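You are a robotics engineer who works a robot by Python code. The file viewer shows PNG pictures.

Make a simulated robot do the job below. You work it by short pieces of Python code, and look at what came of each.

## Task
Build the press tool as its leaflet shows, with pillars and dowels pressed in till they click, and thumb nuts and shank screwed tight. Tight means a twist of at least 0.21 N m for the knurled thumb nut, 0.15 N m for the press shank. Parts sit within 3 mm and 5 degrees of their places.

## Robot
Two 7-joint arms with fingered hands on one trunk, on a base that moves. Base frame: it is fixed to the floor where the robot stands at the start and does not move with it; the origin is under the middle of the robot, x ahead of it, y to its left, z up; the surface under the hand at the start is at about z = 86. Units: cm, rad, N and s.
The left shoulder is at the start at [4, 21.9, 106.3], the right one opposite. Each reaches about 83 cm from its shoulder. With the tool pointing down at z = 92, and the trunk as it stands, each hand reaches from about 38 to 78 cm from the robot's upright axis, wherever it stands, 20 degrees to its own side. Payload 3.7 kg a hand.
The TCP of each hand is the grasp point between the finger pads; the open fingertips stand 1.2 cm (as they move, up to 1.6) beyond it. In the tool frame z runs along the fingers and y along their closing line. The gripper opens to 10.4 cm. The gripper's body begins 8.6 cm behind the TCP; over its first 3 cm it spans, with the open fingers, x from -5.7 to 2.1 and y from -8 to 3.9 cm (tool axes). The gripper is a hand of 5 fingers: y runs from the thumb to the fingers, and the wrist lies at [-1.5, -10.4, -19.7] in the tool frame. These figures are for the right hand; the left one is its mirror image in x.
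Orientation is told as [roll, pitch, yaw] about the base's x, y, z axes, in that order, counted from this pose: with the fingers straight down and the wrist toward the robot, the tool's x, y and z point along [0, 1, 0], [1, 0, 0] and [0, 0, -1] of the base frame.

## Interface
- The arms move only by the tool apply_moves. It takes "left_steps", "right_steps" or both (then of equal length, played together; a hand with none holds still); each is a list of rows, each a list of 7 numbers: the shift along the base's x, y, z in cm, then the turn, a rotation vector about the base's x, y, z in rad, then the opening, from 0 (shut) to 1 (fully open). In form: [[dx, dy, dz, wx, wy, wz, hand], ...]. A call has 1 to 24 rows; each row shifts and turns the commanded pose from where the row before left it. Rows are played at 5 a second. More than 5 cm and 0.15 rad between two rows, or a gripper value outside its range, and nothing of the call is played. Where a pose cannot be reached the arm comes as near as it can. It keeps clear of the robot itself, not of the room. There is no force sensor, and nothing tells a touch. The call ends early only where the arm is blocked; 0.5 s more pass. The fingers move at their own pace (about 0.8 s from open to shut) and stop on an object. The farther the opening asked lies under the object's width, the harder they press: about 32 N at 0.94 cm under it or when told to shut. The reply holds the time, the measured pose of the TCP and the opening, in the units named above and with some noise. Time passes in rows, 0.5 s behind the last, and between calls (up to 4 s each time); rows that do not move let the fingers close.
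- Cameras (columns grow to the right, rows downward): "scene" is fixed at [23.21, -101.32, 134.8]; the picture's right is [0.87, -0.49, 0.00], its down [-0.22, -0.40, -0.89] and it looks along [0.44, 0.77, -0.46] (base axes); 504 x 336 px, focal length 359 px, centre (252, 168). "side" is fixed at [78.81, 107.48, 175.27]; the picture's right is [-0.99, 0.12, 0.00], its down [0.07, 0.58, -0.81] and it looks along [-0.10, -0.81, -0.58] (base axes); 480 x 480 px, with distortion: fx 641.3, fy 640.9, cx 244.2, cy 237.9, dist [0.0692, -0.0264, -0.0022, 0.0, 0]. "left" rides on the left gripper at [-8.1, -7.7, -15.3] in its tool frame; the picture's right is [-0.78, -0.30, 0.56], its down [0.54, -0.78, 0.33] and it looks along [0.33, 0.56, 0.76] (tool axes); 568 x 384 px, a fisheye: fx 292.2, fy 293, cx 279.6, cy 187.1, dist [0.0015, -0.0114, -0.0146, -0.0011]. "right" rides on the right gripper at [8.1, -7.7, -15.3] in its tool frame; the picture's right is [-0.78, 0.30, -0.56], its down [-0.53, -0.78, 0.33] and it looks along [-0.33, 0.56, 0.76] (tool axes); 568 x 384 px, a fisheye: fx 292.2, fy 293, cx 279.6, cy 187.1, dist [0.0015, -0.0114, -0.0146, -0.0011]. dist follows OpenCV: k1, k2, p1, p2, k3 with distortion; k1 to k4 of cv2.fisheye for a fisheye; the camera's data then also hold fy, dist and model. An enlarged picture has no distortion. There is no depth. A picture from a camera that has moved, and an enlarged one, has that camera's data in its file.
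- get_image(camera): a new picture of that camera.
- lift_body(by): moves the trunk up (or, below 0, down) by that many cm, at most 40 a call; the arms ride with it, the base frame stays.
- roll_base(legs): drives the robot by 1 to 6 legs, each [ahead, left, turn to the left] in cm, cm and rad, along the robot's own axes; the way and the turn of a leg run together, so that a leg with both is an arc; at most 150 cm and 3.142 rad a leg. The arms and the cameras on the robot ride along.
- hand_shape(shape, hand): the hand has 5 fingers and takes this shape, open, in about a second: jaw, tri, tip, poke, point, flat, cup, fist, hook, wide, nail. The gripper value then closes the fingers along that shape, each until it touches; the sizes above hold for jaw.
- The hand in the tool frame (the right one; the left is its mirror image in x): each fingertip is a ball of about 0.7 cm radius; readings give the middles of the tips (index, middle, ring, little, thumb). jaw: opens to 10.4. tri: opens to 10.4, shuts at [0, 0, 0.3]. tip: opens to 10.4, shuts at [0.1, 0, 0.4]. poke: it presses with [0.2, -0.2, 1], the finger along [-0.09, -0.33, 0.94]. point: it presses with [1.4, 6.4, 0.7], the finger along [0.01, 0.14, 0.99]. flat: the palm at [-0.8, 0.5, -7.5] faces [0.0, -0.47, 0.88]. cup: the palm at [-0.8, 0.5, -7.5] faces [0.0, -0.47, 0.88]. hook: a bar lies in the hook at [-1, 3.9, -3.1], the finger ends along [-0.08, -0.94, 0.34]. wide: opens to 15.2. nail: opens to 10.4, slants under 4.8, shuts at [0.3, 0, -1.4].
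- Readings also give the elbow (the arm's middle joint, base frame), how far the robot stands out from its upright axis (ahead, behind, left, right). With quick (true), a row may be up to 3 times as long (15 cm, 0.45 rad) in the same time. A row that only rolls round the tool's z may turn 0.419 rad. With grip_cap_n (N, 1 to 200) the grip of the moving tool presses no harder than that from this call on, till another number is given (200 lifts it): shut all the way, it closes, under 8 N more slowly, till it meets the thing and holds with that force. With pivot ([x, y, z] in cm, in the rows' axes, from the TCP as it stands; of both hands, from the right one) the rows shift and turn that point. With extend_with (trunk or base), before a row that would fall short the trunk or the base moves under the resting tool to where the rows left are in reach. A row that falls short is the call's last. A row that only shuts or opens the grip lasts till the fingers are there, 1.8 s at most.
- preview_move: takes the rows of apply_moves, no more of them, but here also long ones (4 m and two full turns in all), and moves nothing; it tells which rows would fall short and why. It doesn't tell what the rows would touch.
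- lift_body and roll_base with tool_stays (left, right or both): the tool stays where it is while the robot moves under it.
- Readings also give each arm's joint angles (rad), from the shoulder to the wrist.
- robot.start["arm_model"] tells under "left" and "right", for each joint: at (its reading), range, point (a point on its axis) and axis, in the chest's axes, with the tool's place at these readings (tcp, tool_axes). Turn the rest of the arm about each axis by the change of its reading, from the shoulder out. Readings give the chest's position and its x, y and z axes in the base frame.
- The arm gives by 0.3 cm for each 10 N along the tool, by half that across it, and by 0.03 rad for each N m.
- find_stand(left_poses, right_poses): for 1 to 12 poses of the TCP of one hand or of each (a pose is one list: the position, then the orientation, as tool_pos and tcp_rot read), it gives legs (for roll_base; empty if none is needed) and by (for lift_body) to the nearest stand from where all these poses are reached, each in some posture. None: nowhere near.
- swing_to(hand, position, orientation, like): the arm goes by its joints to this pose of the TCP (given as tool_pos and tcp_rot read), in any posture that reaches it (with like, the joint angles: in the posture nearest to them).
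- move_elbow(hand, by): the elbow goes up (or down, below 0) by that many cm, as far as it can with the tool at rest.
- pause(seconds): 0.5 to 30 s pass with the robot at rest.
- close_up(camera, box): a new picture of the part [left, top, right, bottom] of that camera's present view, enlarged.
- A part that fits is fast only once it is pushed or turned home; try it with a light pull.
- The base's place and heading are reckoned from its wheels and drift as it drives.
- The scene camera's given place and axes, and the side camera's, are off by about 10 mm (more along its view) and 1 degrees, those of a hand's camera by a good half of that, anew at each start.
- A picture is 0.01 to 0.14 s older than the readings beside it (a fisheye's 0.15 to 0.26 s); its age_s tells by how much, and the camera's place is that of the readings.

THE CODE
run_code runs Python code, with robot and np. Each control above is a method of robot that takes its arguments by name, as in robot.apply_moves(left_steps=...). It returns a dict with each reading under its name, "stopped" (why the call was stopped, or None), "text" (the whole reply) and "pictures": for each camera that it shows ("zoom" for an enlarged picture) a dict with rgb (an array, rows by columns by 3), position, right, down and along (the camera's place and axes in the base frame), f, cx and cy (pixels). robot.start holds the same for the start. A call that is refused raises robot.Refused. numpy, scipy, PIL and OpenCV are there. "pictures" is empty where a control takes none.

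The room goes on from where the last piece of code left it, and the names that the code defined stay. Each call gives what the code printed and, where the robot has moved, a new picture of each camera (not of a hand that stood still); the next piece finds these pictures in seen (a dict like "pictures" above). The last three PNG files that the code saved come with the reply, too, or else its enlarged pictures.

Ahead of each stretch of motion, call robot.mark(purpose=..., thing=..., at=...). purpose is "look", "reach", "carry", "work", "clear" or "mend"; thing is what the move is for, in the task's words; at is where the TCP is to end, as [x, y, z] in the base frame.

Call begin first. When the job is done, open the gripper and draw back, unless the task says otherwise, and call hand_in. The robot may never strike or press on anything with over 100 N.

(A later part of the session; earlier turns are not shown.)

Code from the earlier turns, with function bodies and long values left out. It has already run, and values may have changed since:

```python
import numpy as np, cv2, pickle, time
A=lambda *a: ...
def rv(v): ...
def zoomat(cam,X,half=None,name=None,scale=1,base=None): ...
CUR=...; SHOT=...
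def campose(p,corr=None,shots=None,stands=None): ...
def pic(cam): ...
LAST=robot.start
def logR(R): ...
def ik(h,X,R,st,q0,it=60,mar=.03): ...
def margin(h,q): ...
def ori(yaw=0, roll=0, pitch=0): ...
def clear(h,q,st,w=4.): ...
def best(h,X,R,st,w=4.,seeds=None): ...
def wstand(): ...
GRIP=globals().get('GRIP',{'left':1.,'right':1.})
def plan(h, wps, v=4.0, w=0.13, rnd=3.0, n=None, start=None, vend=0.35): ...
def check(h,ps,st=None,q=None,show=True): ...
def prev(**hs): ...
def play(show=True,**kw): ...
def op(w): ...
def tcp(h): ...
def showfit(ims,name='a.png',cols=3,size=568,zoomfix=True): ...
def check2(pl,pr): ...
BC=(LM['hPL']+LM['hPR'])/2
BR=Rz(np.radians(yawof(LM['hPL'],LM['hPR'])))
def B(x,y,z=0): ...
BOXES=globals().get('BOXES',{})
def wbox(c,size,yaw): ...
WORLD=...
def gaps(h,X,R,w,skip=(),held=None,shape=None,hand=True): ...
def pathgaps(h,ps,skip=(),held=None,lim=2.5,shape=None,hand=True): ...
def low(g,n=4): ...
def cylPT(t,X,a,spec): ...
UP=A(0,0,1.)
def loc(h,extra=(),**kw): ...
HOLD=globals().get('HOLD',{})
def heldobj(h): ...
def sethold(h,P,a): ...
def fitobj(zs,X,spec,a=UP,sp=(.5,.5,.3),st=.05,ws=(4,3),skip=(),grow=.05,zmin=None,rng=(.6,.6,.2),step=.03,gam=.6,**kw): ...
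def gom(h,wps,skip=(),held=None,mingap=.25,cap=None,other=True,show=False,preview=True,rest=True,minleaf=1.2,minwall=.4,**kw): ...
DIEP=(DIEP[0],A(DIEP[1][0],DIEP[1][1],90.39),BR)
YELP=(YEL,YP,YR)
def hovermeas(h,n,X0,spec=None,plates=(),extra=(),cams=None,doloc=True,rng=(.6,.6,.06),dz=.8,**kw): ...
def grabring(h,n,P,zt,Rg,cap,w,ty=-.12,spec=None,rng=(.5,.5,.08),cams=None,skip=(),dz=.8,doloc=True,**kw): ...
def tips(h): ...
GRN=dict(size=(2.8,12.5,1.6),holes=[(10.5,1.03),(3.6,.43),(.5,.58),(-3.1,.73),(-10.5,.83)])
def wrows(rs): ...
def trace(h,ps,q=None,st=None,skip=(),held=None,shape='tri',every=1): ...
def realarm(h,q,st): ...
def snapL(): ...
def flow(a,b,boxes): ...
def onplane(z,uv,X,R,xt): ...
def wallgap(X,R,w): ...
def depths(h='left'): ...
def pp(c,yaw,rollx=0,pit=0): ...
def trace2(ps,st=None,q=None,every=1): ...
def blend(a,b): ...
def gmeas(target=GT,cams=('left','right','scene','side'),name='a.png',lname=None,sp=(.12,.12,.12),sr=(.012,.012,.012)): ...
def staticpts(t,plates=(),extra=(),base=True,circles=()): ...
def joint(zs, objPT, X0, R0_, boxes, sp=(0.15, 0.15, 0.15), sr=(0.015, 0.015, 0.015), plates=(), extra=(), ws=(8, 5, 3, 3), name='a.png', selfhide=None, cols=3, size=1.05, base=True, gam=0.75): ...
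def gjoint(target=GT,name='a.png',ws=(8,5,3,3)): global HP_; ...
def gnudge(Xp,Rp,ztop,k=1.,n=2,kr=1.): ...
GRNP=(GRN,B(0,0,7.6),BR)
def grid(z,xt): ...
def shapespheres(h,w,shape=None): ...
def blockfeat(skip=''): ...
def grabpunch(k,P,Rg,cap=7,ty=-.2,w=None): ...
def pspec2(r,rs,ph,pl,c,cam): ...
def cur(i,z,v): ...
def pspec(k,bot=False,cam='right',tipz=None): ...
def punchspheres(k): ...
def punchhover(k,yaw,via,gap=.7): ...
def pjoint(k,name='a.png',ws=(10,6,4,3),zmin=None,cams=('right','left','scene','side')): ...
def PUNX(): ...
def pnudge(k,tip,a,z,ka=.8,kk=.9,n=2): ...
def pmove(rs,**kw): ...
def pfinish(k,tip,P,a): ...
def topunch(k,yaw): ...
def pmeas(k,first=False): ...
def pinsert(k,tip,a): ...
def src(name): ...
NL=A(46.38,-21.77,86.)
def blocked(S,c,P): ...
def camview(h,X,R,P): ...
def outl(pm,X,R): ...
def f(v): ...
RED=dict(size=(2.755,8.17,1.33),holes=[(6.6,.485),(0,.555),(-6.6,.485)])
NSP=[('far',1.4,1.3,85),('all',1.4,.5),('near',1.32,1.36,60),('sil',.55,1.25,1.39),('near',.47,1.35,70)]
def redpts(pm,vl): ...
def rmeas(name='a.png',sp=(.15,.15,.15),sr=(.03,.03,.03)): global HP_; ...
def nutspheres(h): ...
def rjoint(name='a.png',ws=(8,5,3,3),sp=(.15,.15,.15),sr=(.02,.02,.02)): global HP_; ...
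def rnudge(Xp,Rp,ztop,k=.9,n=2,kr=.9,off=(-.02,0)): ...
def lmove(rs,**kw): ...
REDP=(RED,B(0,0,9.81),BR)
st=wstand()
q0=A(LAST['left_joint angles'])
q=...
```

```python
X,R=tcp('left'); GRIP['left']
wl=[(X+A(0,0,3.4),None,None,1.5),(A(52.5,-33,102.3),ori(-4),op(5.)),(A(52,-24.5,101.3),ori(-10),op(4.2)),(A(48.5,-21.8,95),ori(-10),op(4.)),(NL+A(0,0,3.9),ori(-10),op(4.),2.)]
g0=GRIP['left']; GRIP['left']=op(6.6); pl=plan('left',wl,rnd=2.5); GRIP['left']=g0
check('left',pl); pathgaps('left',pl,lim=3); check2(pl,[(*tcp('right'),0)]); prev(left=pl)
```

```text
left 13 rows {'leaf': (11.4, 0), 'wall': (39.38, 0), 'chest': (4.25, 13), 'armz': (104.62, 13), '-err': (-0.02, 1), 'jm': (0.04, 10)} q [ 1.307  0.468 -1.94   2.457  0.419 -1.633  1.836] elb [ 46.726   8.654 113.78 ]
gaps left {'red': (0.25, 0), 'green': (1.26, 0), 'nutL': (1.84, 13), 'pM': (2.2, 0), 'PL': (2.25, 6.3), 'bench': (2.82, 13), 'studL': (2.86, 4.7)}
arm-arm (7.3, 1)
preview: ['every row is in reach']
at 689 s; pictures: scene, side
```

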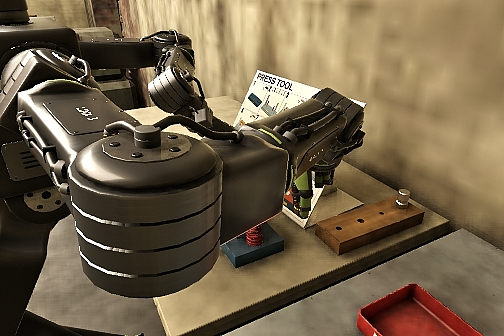

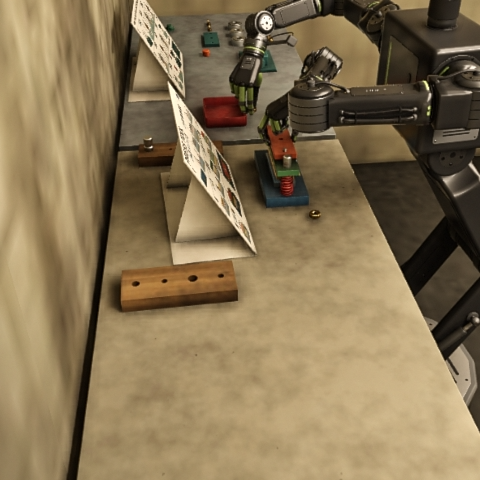

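```python
wl=[(X+A(0,0,3.4),None,None,1.5),(A(52.5,-33,102.3),ori(-22),op(5.)),(A(52,-24.5,101.3),ori(-48),op(4.2)),(A(48,-21.5,95),ori(-62),op(4.)),(NL+A(0,0,3.9),ori(-62),op(4.),2.)]
GRIP['left']=op(6.8); pl=plan('left',wl,rnd=2.5); GRIP['left']=g0
check('left',pl); g=pathgaps('left',pl,lim=3); assert check.worst['jm'][0]>.1 and prev(left=pl)
robot.mark(purpose="clear", thing="red top plate", at=[float(v) for v in X+A(0,0,3.4)])
play(left=[[0,0,0,0,0,0,op(6.8)]]*2,show=False,rest=False); print(LAST['left_grip_width'])
robot.mark(purpose="reach", thing="left thumb nut", at=[float(v) for v in NL+A(0,0,1.33)])
pl=plan('left',wl,rnd=2.5); play(left=pl,show=False); print(tcp('left')[0],pl[-1][0],LAST['left_joint angles'])
PN=hovermeas('left','nutL',NL,spec=NSP,plates=[DIEP,YELP,GRNP,REDP],cams=('left','side'),rng=(.5,.5,.06))
```

```text
left 15 rows {'leaf': (11.32, 0), 'wall': (39.3, 3), 'chest': (4.92, 0), 'armz': (104.62, 15), '-err': (-0.01, 0), 'jm': (0.13, 12)} q [ 1.29   0.795 -1.812  2.363  0.738 -0.86   0.645] elb [ 40.741  16.92  115.062]
gaps left {'red': (0.35, 0), 'green': (1.31, 0), 'PL': (1.32, 9.3), 'nutL': (1.85, 15), 'pM': (2.29, 0), 'base': (2.33, 15), 'sprL': (2.41, 13.7), 'studL': (2.66, 6.7), 'bench': (2.82, 15)}
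preview: ['every row is in reach']
6.91
[ 46.192 -21.934  89.942] [ 46.38 -21.77  89.9 ] [1.278, 0.799, -1.803, 2.365, 0.737, -0.86, 0.639]
located left d [ 0.274  0.217 -0.101] [-0.001 -0.013 -0.002] good 236/278 tcp [ 46.463 -21.716  89.841]
fit [ 46.369 -21.745  86.006   0.003  -0.003] ['left 65/122', 'side 107/119']
nutL [ 46.369 -21.745  86.006] d [-0.011  0.025  0.006] in tool [-0.124 -0.045  3.835] score 0.66
at 694 s; pictures: scene, left, side, b.png, a.png
```

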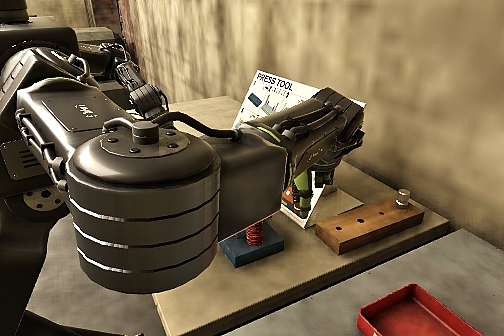

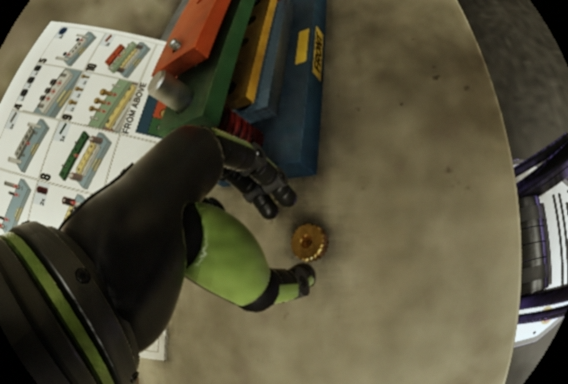

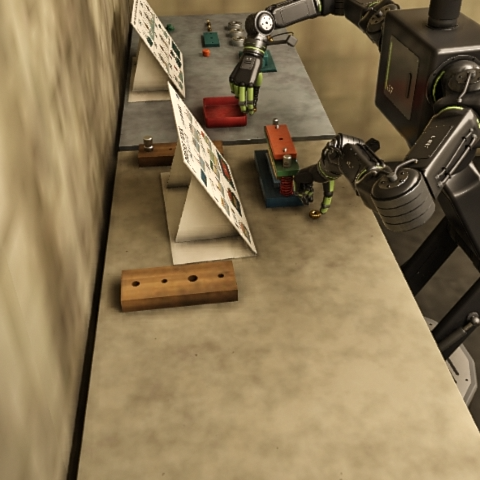

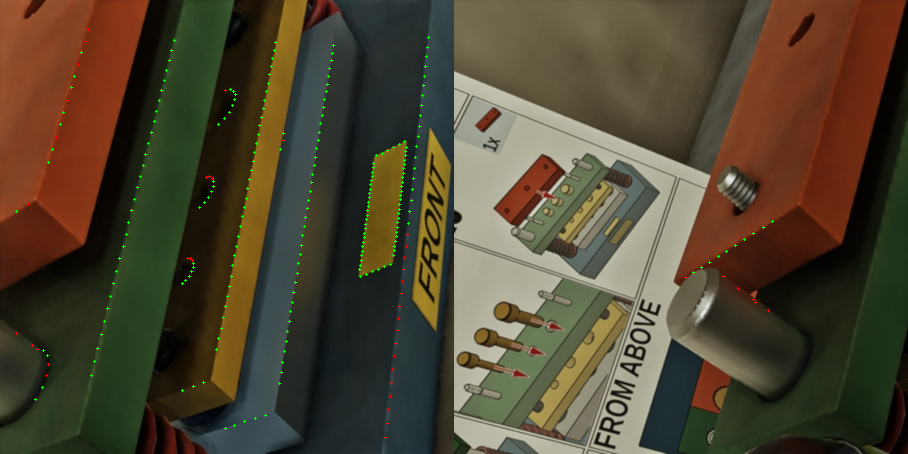

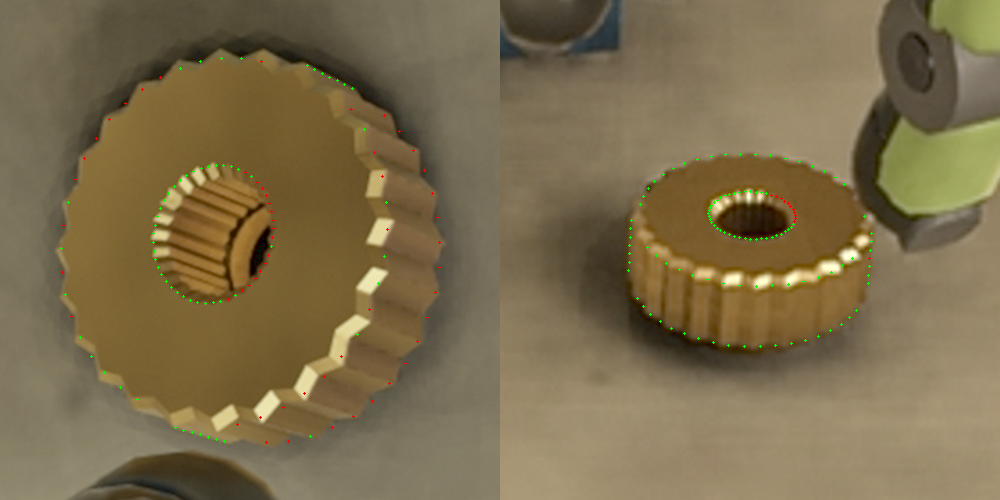

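```python
Xp,Rp=B(0,0,9.81),BR; bR=pic('right')
zs=[zoomat('right',B(0,-7,9.5),55,base=bR),zoomat('right',B(0,-1,9.5),55,base=bR),zoomat('right',B(-2,-10,4),62,base=bR),zoomat('left',B(0,5,9.5),55),zoomat('left',B(-4,2,2),62),zoomat('side',B(0,7,9.5),26),zoomat('side',B(0,-4,9.5),26),zoomat('side',B(0,10,3),32)]
bx=BOXES.pop('red'); RED1=dict(RED,holes=[(0,.555)])
Xp,Rp=joint(zs,lambda z:redpts(RED1,(campose(z)[1]-Xp)@Rp),Xp,Rp,[bx],sp=(.1,.1,.1),sr=(.005,.005,.008),plates=[DIEP,YELP,GRNP],extra=[],name='a.png',ws=(6,4,3),cols=4,size=.82); BOXES['red']=bx
print('red',(Xp-BC)@BR,logR(BR.T@Rp))
STS=[('far',0,.3,80),('sil',-.6,-.15,.395)]
ims=[]
for nm,y,cams in(('L',6.6,('left','side')),('R',-6.6,('right','side'))):
    zs=[zoomat(c,B(0,y,10.3),14 if c=='side' else 22) for c in cams]
    Q,a,im=fitobj(zs,B(0,y,10.6),STS,sp=(.1,.1,.1),st=.002,rng=(.15,.15,.15),skip=tuple(BOXES)); ims+=im; print(nm,(Q-BC)@BR)
showfit(ims,name='b.png',size=450)
```

```text
joint d [ 0.084  0.016  0.043 -0.003 -0.012  0.002] {'left': [-0.0008, -0.0069, -0.0032, 0.3558, 0.1348, -0.1499], 'right': [0.005, 0.002, -0.0019, -0.0013, 0.1251, -0.1624], 'side': [-0.0002, 0.0001]} ['right 164/178', 'right 210/235', 'right 162/175', 'left 142/168', 'left 225/270', 'side 269/303', 'side 202/218', 'side 230/249']
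red [0.084 0.017 9.853] [-0.003 -0.012  0.002]
fit [ 52.037 -34.088  99.348   0.     -0.   ] ['left 28/34', 'side 28/28']
L [ 0.049  6.539 10.572]
fit [ 51.746 -47.295  99.364  -0.      0.   ] ['right 33/33', 'side 28/28']
R [ 0.035 -6.67  10.588]
at 694 s; pictures: a.png, b.png
```

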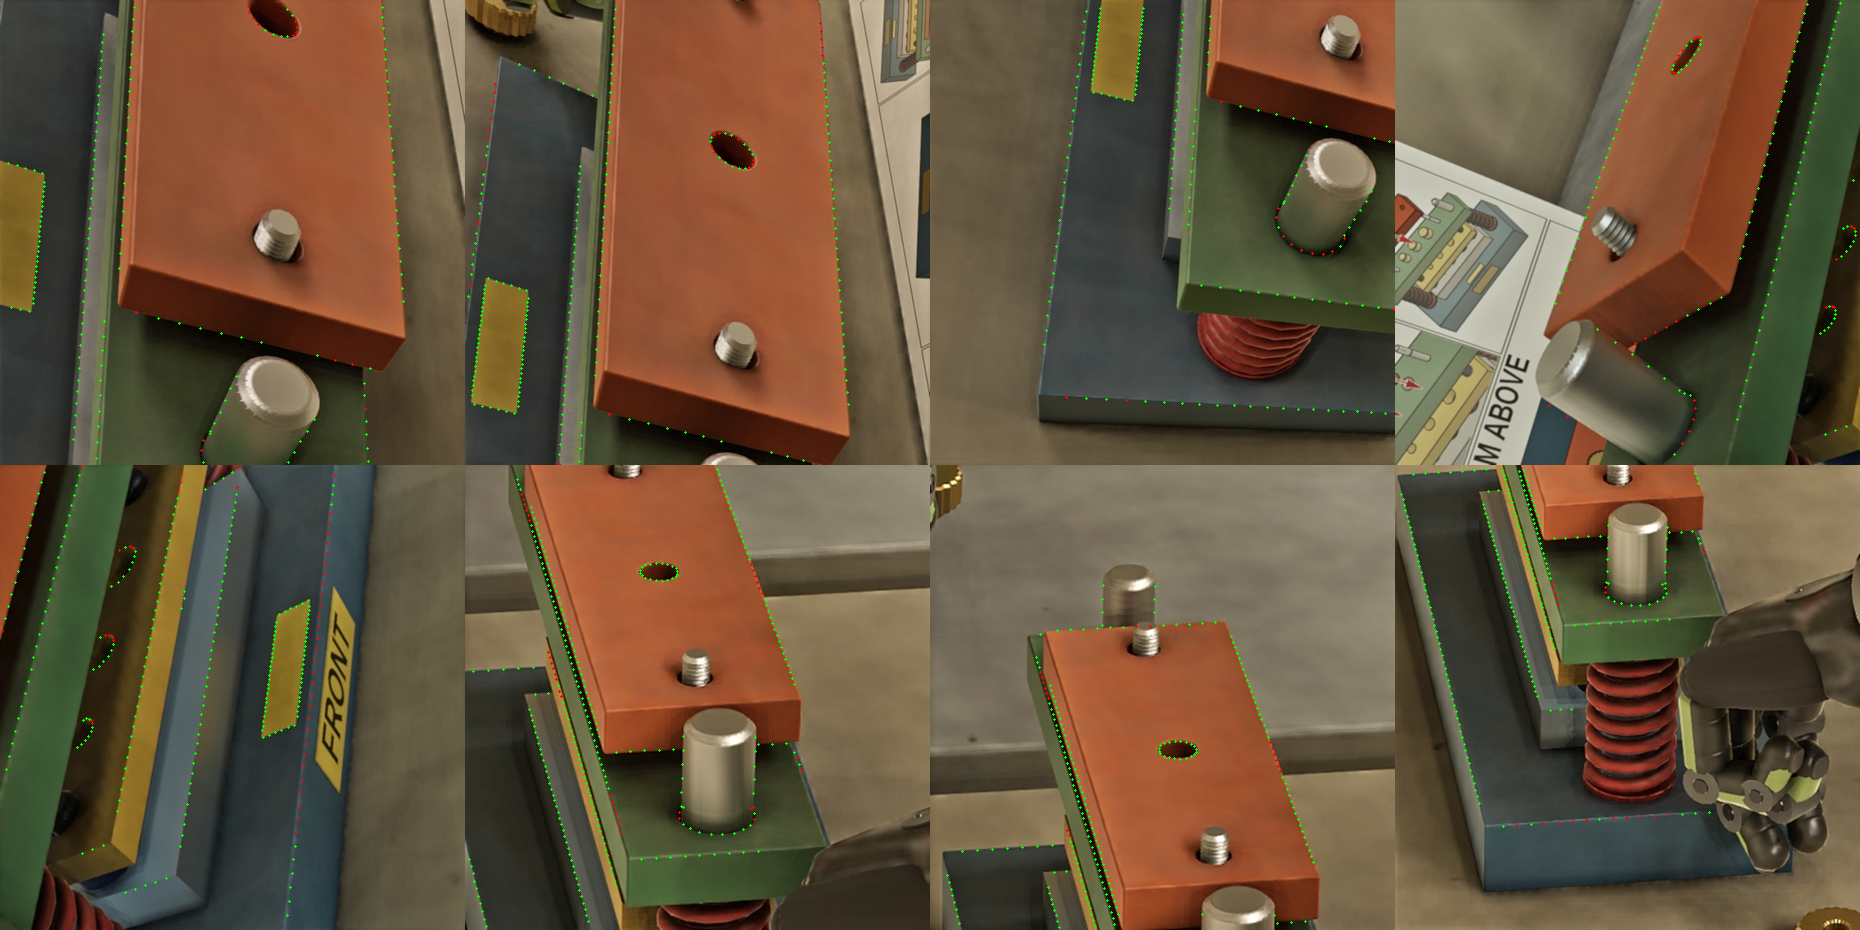

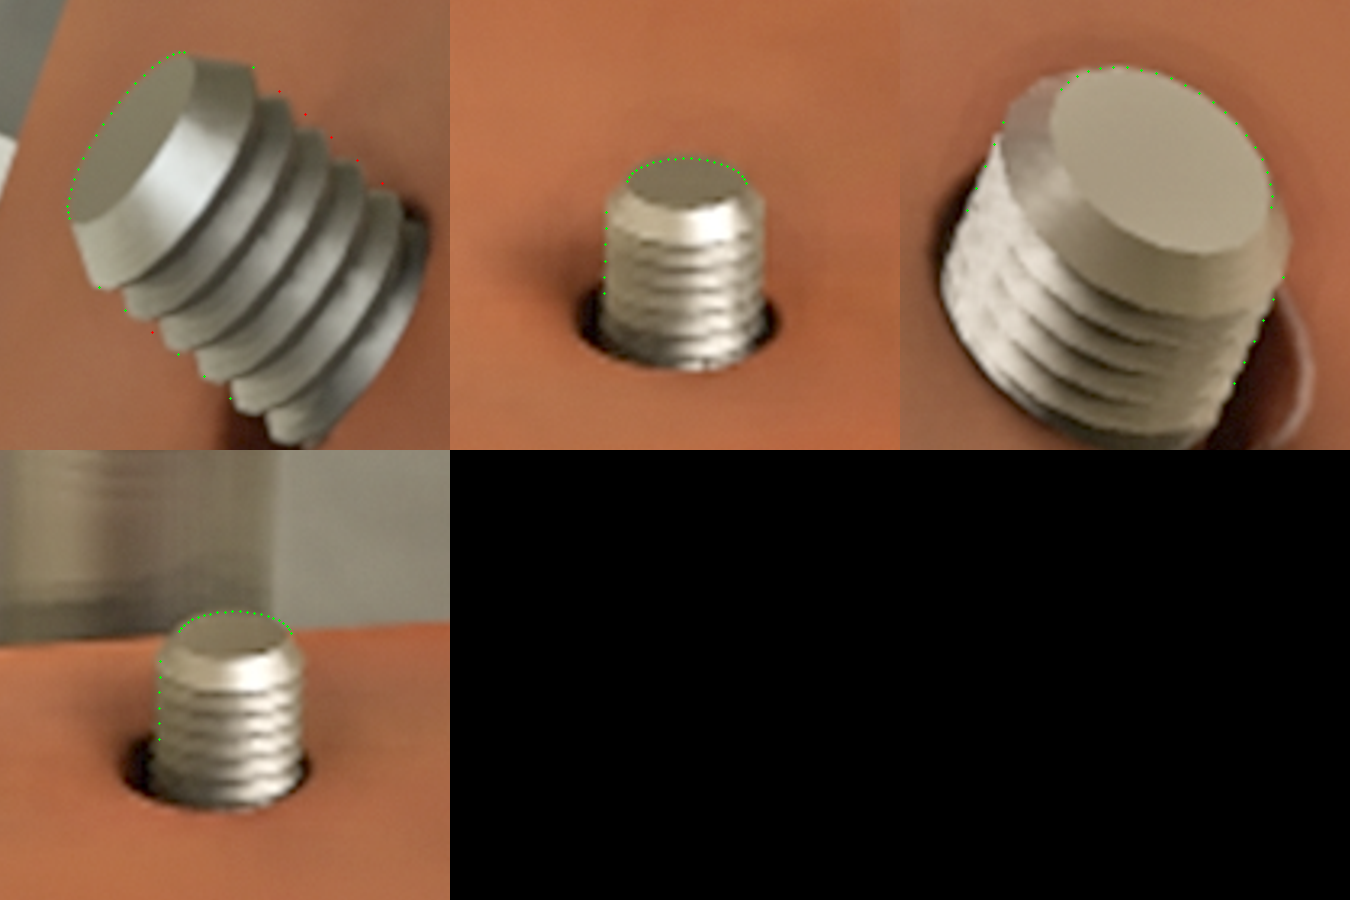

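```python
STL=B(.045,6.56,10.58); STR=B(.035,-6.65,10.58); REDP=(RED1,B(.07,0,9.83),BR); BOXES['red']=(REDP[1],BR,RED['size']); WORLD['red']=wbox(REDP[1],RED['size'],-1.19)
GRNP=(GRN,B(.03,-.04,7.59),BR); ALLP=[DIEP,YELP,GRNP,REDP]
loc('left',plates=ALLP,name=None)
PN=hovermeas('left','nutL',PN,spec=NSP,doloc=False,cams=('left','side'),rng=(.3,.3,.06))
grabring('left','nutL',PN,1.33,ori(-62),12,3.7,ty=-.15,spec=NSP,cams=('left','side'),skip=('bench',),plates=ALLP,name=None)
print(tips('left')-heldobj('left')[0])
```

```text
located left d [ 0.239  0.232 -0.063] [-0.    -0.011 -0.   ] good 239/272 tcp [ 46.429 -21.701  89.879]
fit [ 46.358 -21.738  86.004   0.004  -0.003] ['left 59/122', 'side 106/119']
nutL [ 46.358 -21.738  86.004] d [-0.011  0.007 -0.002] in tool [-0.102 -0.023  3.875] score 0.65
gaps left {'nutL': (0.35, 3)}
w 2.04 [[-0.91, 1.81, 0.44], [0.88, 1.63, 0.34], [2.51, -0.68, -6.44], [3.67, -0.73, -6.91], [-0.03, -1.8, 0.35]]
located left d [0.181 0.163 0.007] [-0.002 -0.006  0.003] good 225/254 tcp [ 46.444 -21.807  87.25 ]
fit [ 46.359 -21.896  85.989   0.026  -0.012] ['left 75/109', 'side 84/101']
moved [ 0.001 -0.158 -0.015] tilt [ 0.026 -0.012] score 0.57
held {'p': array([-0.113,  0.046,  1.262]), 'a': array([ 0.015,  0.017, -1.   ])}
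[[ 0.131 -1.934  0.814]
 [ 1.626 -0.934  0.91 ]
 [-0.791  1.665  0.922]]
at 697 s; pictures: scene, left, side, a.png
```

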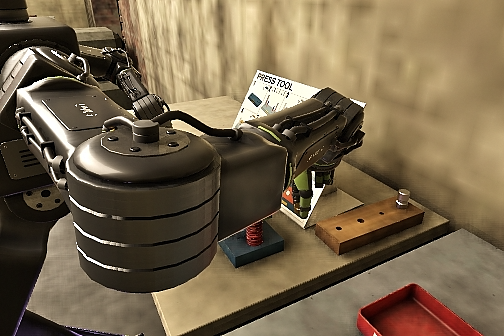

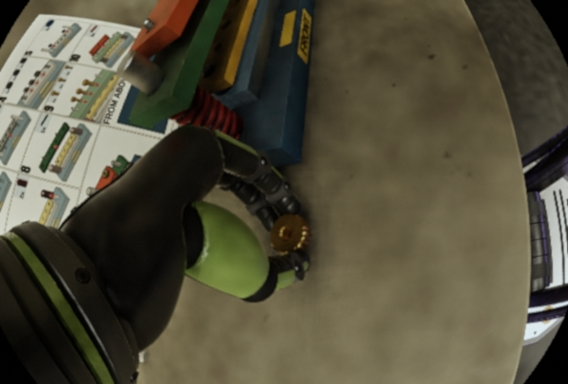

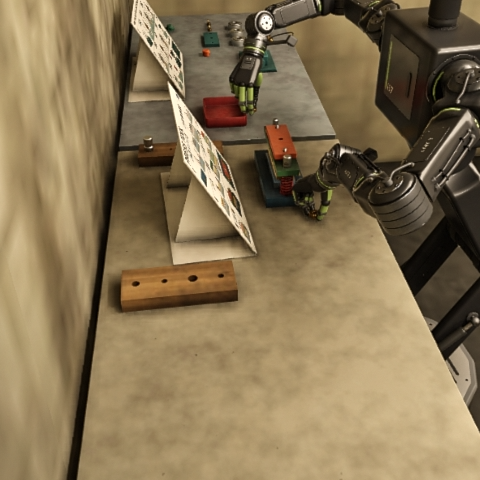

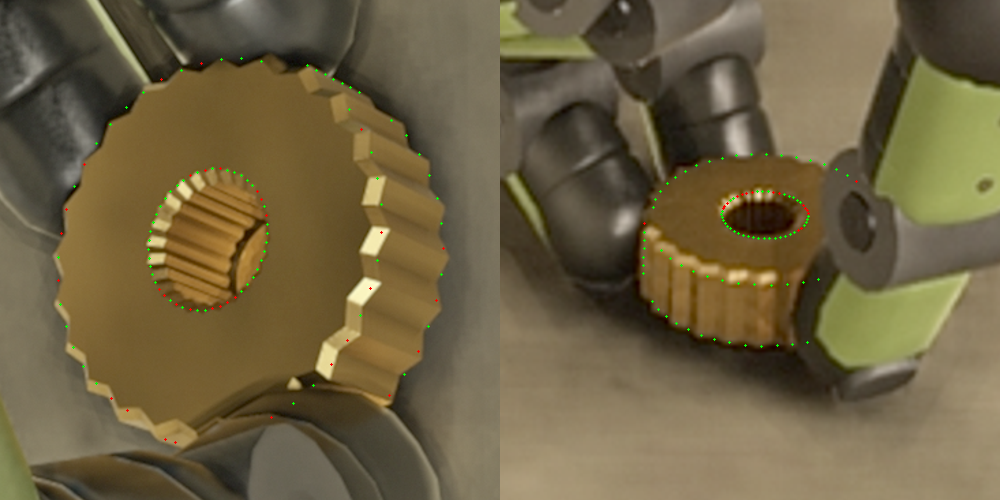

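```python
print(src('placepose'))
WORLD.pop('nutL',None)
def holdpose(h,P,yaw,level=True):
    R=ori(yaw); a=R@HOLD[h]['a']
    if level: R=rv(np.cross(a,UP))@R
    return A(P)-R@HOLD[h]['p'],R
HOLD['left']['a']=A(.006,.006,-1.)/np.linalg.norm(A(.006,.006,-1.))
Xh,Rh=holdpose('left',STL+A(0,0,.7),25); X,R=tcp('left')
wl=[(X+A(0,0,3),None,None,1.8),(A(48.5,-21.8,95),ori(-62),None),(A(51.5,-24.5,102),ori(-50),None),(A(52.3,-30.5,102.8),ori(-15),None),(Xh+A(0,0,1.),ori(18),None),(Xh,Rh,None,1.)]
pl=plan('left',wl,rnd=2.); check('left',pl); g=pathgaps('left',pl,held=nutspheres('left'),lim=3); check2(pl,[(*tcp('right'),0)]); prev(left=pl)
```

```text
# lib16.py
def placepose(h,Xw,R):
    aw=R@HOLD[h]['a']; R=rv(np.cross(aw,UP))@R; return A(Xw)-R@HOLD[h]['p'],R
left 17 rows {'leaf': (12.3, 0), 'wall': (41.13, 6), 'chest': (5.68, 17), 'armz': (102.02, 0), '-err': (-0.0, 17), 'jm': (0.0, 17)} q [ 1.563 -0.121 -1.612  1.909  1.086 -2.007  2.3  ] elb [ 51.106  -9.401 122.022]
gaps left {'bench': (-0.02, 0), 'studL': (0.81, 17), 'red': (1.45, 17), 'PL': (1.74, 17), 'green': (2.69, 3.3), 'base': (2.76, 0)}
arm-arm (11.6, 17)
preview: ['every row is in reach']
at 697 s; pictures: scene, side
```

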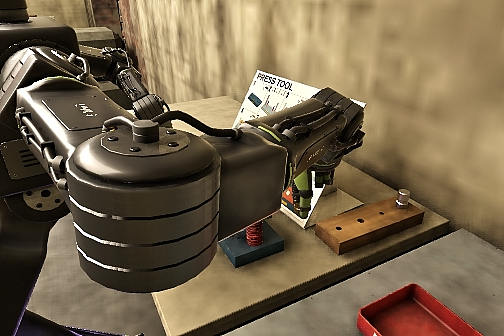

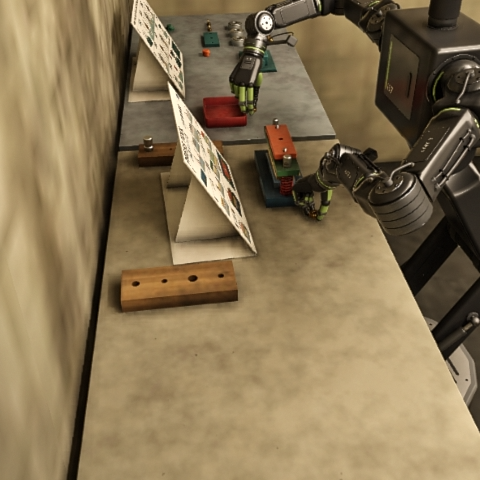

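```python
Xh,Rh=holdpose('left',STL+A(0,0,.7),10)
wl=[(X+A(0,0,3),None,None,1.8),(A(48.5,-21.8,95),ori(-62),None),(A(51.5,-24.5,102),ori(-50),None),(A(52.3,-30.5,102.8),ori(-20),None),(Xh+A(0,0,1.),ori(5),None),(Xh,Rh,None,1.)]
robot.mark(purpose="carry", thing="left thumb nut", at=[float(v) for v in STL+A(0,0,1.1)])
gom('left',wl,held=nutspheres('left'),rnd=2.)
NSPB=NSP+[('near',.02,.85,50)]
def njoint(h,ST,name='a.png',ws=(8,5,3,3),cams=None,sp=(.12,.12,.12),sr=.02,P0=None,hold=True):
    P,a=P0 or heldobj(h); Rp=rv(np.cross(UP,a)); y=((ST-BC)@BR)[1]; cams=cams or (h,'side'); zs=[]
    for c in cams:
        if c=='side': zs+=[zoomat(c,P+A(0,0,-.3),20),zoomat(c,B(0,9,5),32)]
        elif c=='scene': zs+=[zoomat(c,P+A(0,0,-.3),20),zoomat(c,B(0,-9,5),32)]
        else:
            b=pic(c); zs+=[zoomat(c,P+A(0,0,-.2),48,base=b),zoomat(c,B(-2,y*.3,7),62,base=b),zoomat(c,B(-1,y*1.6,6),62,base=b)]
    def PT(z):
        P_,T_=cylPT(campose(z)[1],P,a,NSP); return (P_-P)@Rp,T_@Rp
    bx=[(P+a*1.4,np.eye(3),(1.25,1.25,1.2))]
    P2,R2=joint(zs,PT,P,Rp,bx,sp=sp,sr=(sr,sr,.001),plates=ALLP,extra=[(S_,[('far',0,.3,80)]) for S_ in (STL,STR)][:0],ws=ws,name=name,cols=4,size=.82)
    a2=R2@UP
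    if hold: sethold(h,P2,a2)
    print('nut off',(P2-ST)@BR,'tilt',a2[:2],'tips',(tips(h)-P2)@a2); return P2,a2
P,a=heldobj('left'); loc('left',plates=ALLP,name=None,boxes=[(P+a*1.4,np.eye(3),(1.3,1.3,1.4))]); njoint('left',STL,name=None); P,a=njoint('left',STL,ws=(4,3))
```

```text
left 15 rows {'leaf': (12.3, 0), 'wall': (41.1, 7), 'chest': (6.51, 15), 'armz': (102.02, 0), '-err': (-0.0, 15), 'jm': (0.11, 15)} q [ 1.556 -0.041 -1.609  2.012  0.985 -1.897  2.072] elb [ 51.298  -6.862 121.798]
gaps left {'bench': (-0.02, 0), 'studL': (0.81, 15), 'red': (1.45, 15), 'PL': (1.83, 15)}
arm-arm (13.0, 15)
preview: ['every row is in reach']
at [ 51.7   -34.083 101.423] want [ 51.962 -33.973 101.318] q [1.649, -0.044, -1.66, 2.033, 1.059, -1.827, 2.135] w 2.08
located left d [0.077 0.048 0.076] [ 0.006 -0.012 -0.001] good 303/374 tcp [ 51.777 -34.034 101.498]
joint d [ 0.017  0.028 -0.127 -0.017 -0.004  0.   ] {'left': [0.012, -0.0094, 0.0016, 0.1015, 0.0235, 0.0006], 'side': [-0.0003, -0.0002]} ['left 115/138', 'left 181/196', 'left 130/158', 'side 221/282', 'side 366/384']
held {'p': array([-0.069,  0.048,  1.312]), 'a': array([ 0.03 ,  0.004, -1.   ])}
nut off [-0.153 -0.028  0.754] tilt [-0.016  0.01 ] tips [0.914 1.006 0.955]
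joint d [-0.015 -0.     0.001  0.     0.006 -0.   ] {'left': [0.0119, -0.0096, 0.0014, 0.1028, 0.0276, -0.0048], 'side': [-0.0003, -0.0002]} ['left 103/138', 'left 177/195', 'left 124/157', 'side 221/281', 'side 381/395']
held {'p': array([-0.071,  0.031,  1.305]), 'a': array([ 0.028,  0.01 , -1.   ])}
nut off [-0.168 -0.029  0.754] tilt [-0.01   0.009] tips [0.92  1.008 0.938]
at 701 s; pictures: scene, left, side, a.png
```

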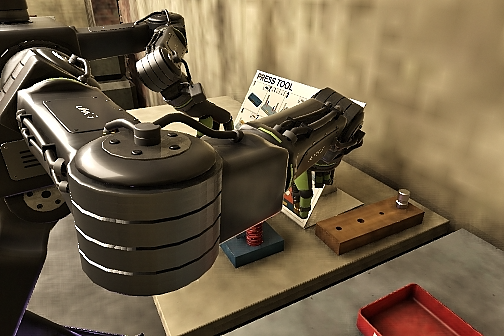

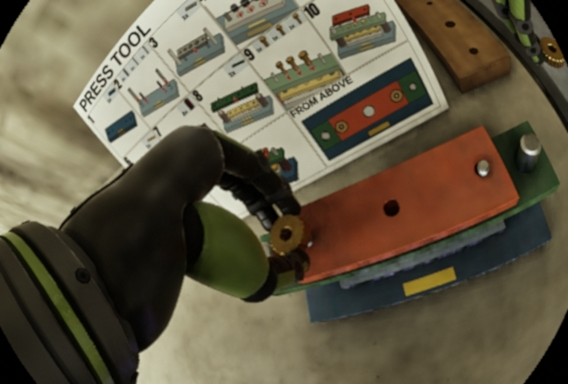

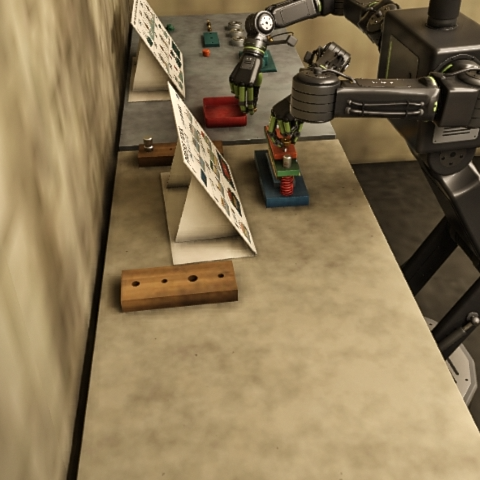

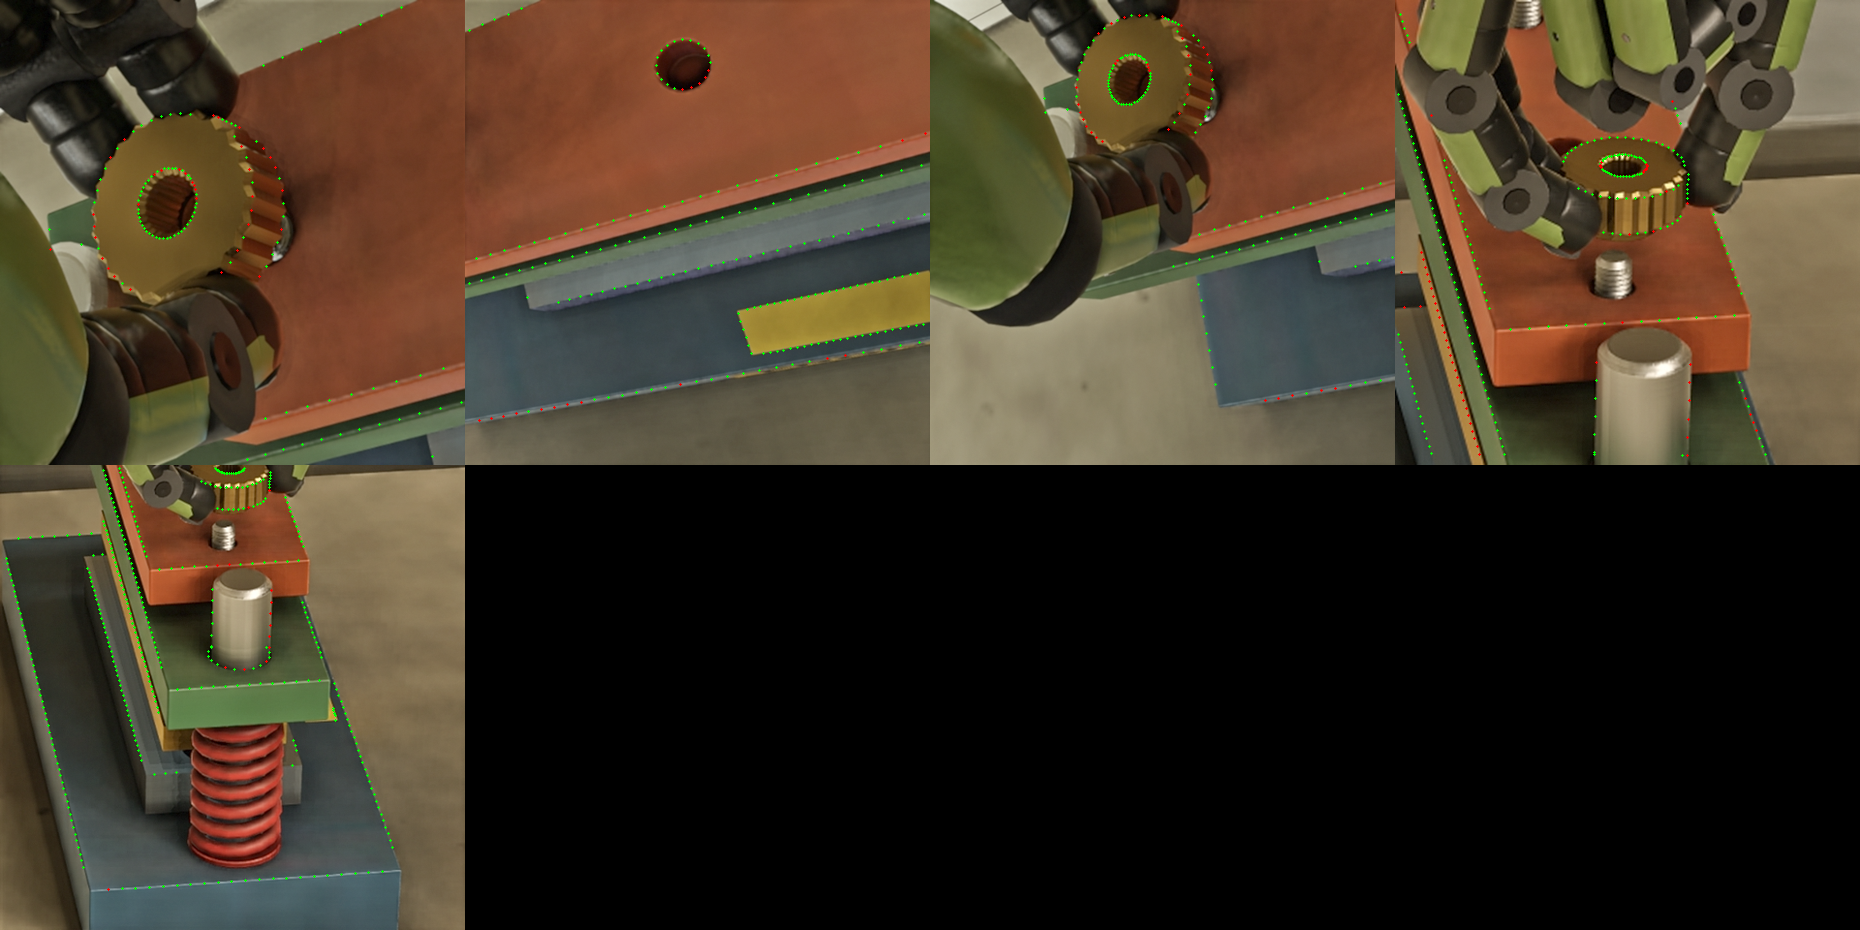

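```python
def hmove(h,rs,**kw):
    keep={k:SHOT.get(CUR[k],np.zeros(6)).copy() for k in('left','right')}; r=play(**{h:wrows(rs)},show=False,**kw)
    for k in keep: SHOT[CUR[k]]=keep[k]
    return r
def nnudge(h,ST,P,a,z,ka=.6,kk=.85,n=2):
    X,R=tcp(h); dR=rv(ka*np.cross(a,UP)); T=ST+A(0,0,z); T[:2]=P[:2]+kk*(T[:2]-P[:2]); keep={k:SHOT[CUR[k]].copy() for k in('left','right')}
    play(**{h:plan(h,[(T-dR@(P-X),dR@R,None,.5)],rnd=0,n=n)},show=False)
    for k in keep: SHOT[CUR[k]]=keep[k]
nnudge('left',STL,P,a,.2); njoint('left',STL,name=None); P,a=njoint('left',STL,ws=(4,3))
```

```text
Traceback (most recent call last):
  File "code330", line 9, in <module>
    nnudge('left',STL,P,a,.2); njoint('left',STL,name=None); P,a=njoint('left',STL,ws=(4,3))
    ~~~~~~^^^^^^^^^^^^^^^^^^^
  File "code330", line 6, in nnudge
    X,R=tcp(h); dR=rv(ka*np.cross(a,UP)); T=ST+A(0,0,z); T[:2]=P[:2]+kk*(T[:2]-P[:2]); keep={k:SHOT[CUR[k]].copy() for k in('left','right')}
                                                                                               ~~~~^^^^^^^^
KeyError: 'r375'
at 701 s; pictures: none, as the robot has not moved
```

```python
def nnudge(h,ST,P,a,z,ka=.6,kk=.85,n=2):
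    X,R=tcp(h); dR=rv(ka*np.cross(a,UP)); T=ST+A(0,0,z); T[:2]=P[:2]+kk*(T[:2]-P[:2]); keep={k:SHOT.get(CUR[k],np.zeros(6)).copy() for k in('left','right')}
    play(**{h:plan(h,[(T-dR@(P-X),dR@R,None,.5)],rnd=0,n=n)},show=False)
    for k in keep: SHOT[CUR[k]]=keep[k]
nnudge('left',STL,P,a,.2); njoint('left',STL,name=None); P,a=njoint('left',STL,ws=(4,3))
```

```text
joint d [-0.048  0.032  0.067  0.     0.002 -0.   ] {'left': [0.0113, -0.0093, -0.0017, 0.0602, 0.0649, 0.0482], 'side': [-0.0003, -0.0002]} ['left 109/137', 'left 154/186', 'left 125/157', 'side 255/297', 'side 412/426']
held {'p': array([-0.074,  0.026,  1.291]), 'a': array([ 0.027,  0.011, -1.   ])}
nut off [ 0.096 -0.129  0.094] tilt [-0.009  0.009] tips [0.91  0.995 0.921]
joint d [-0.002 -0.001  0.002 -0.001 -0.     0.   ] {'left': [0.0113, -0.0093, -0.0017, 0.0571, 0.0614, 0.0535], 'side': [-0.0003, -0.0002]} ['left 111/135', 'left 156/186', 'left 125/156', 'side 230/299', 'side 407/423']
held {'p': array([-0.073,  0.027,  1.295]), 'a': array([ 0.027,  0.011, -1.   ])}
nut off [ 0.094 -0.13   0.096] tilt [-0.009  0.009] tips [0.912 0.998 0.925]
at 702 s; pictures: scene, left, side, a.png
```

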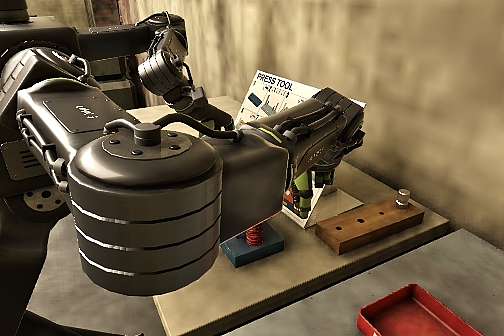

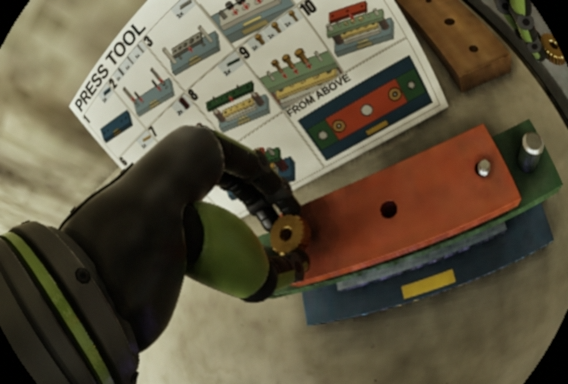

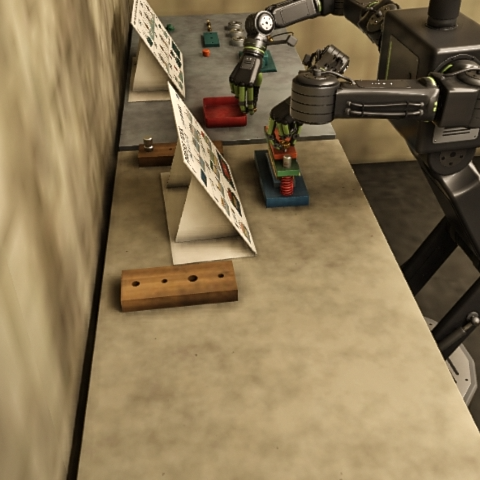

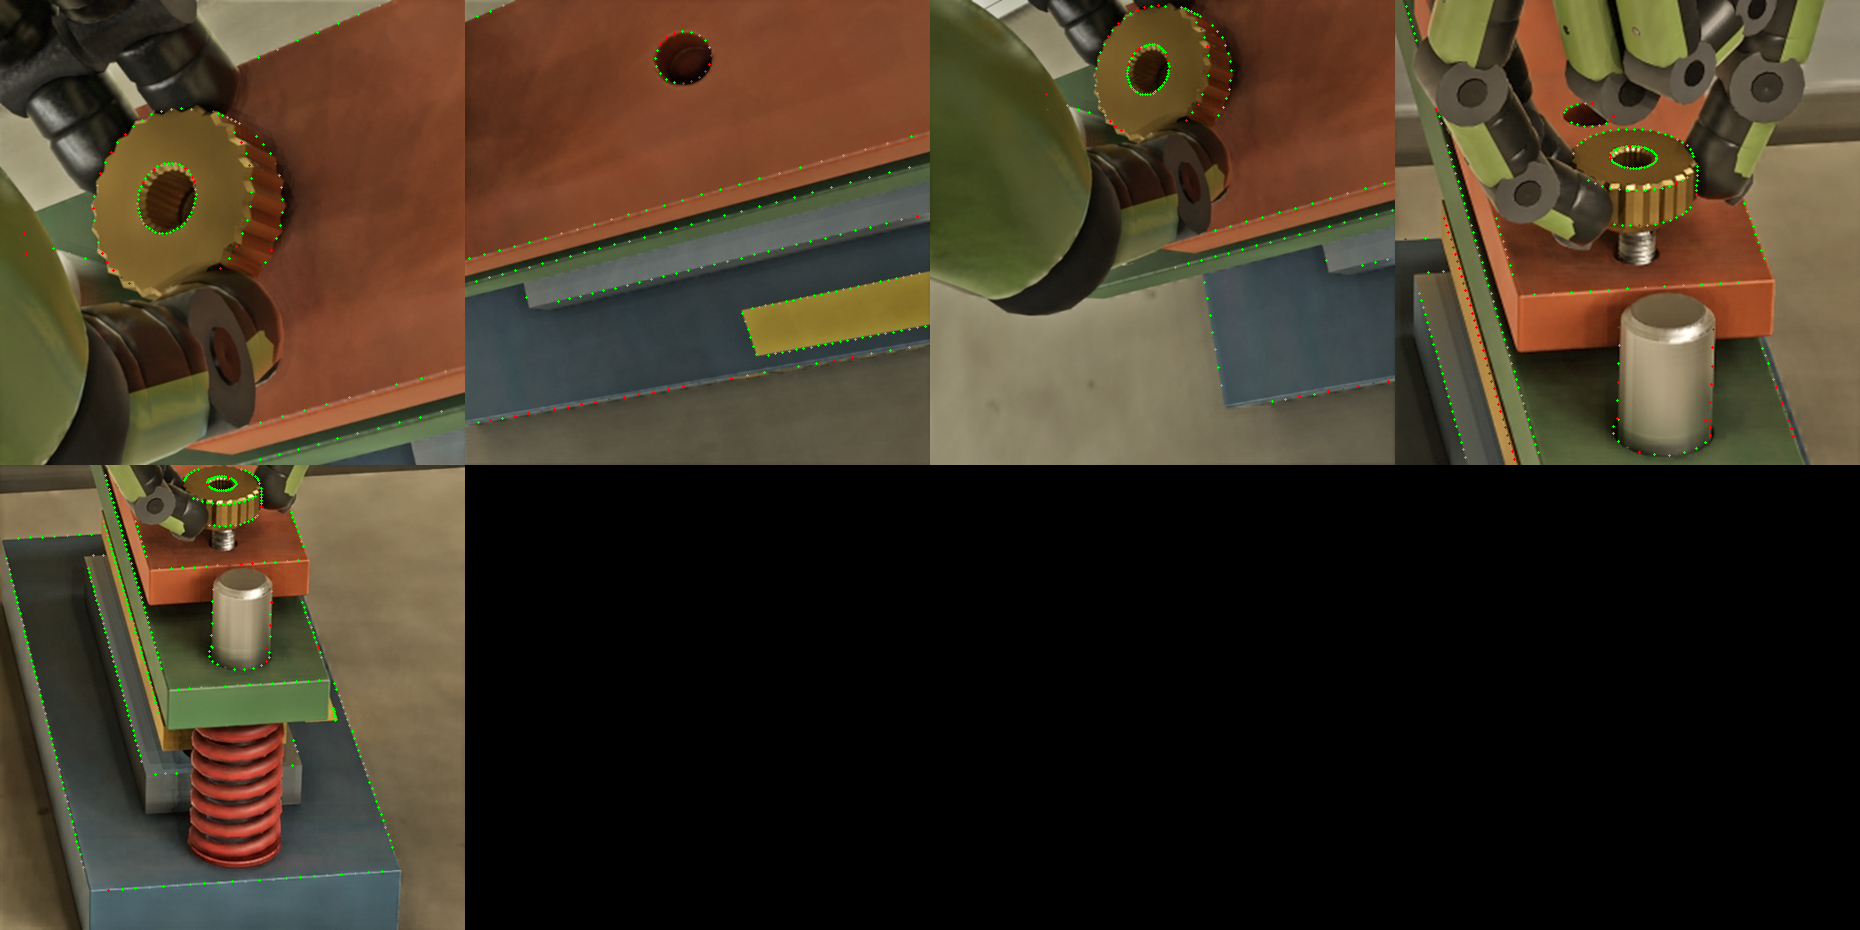

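```python
hmove('left',[[-.06,.09,0,0,0,0,0],[0,0,-.12,0,0,0,0],[0,0,-.15,0,0,0,0],[0,0,-.15,0,0,0,0]]); print(LAST['left_fingertips']); njoint('left',STL,name=None); P,a=njoint('left',STL,ws=(4,3))
```

```text
[[-0.83, 1.53, 0.25], [0.85, 1.57, 0.45], [2.5, -0.39, -6.56], [3.68, -0.57, -6.98], [0.01, -1.87, 0.28]]
joint d [-0.057 -0.049 -0.178  0.011 -0.005  0.   ] {'left': [0.0125, -0.0111, -0.0026, 0.1142, 0.0179, -0.1529], 'side': [-0.0003, -0.0002]} ['left 100/137', 'left 154/186', 'left 108/155', 'side 243/294', 'side 419/430']
held {'p': array([-0.06 , -0.089,  1.264]), 'a': array([ 0.018,  0.006, -1.   ])}
nut off [-0.032 -0.045 -0.248] tilt [-0.012 -0.   ] tips [1.01  0.842 0.974]
joint d [-0.006  0.001 -0.001 -0.001  0.002  0.   ] {'left': [0.0127, -0.0114, -0.0022, 0.115, 0.0246, -0.1597], 'side': [-0.0003, -0.0002]} ['left 92/135', 'left 153/184', 'left 113/153', 'side 214/284', 'side 416/426']
held {'p': array([-0.064, -0.096,  1.258]), 'a': array([ 0.019,  0.009, -1.   ])}
nut off [-0.037 -0.044 -0.249] tilt [-0.009  0.   ] tips [1.009 0.84  0.963]
at 704 s; pictures: scene, left, side, a.png
```

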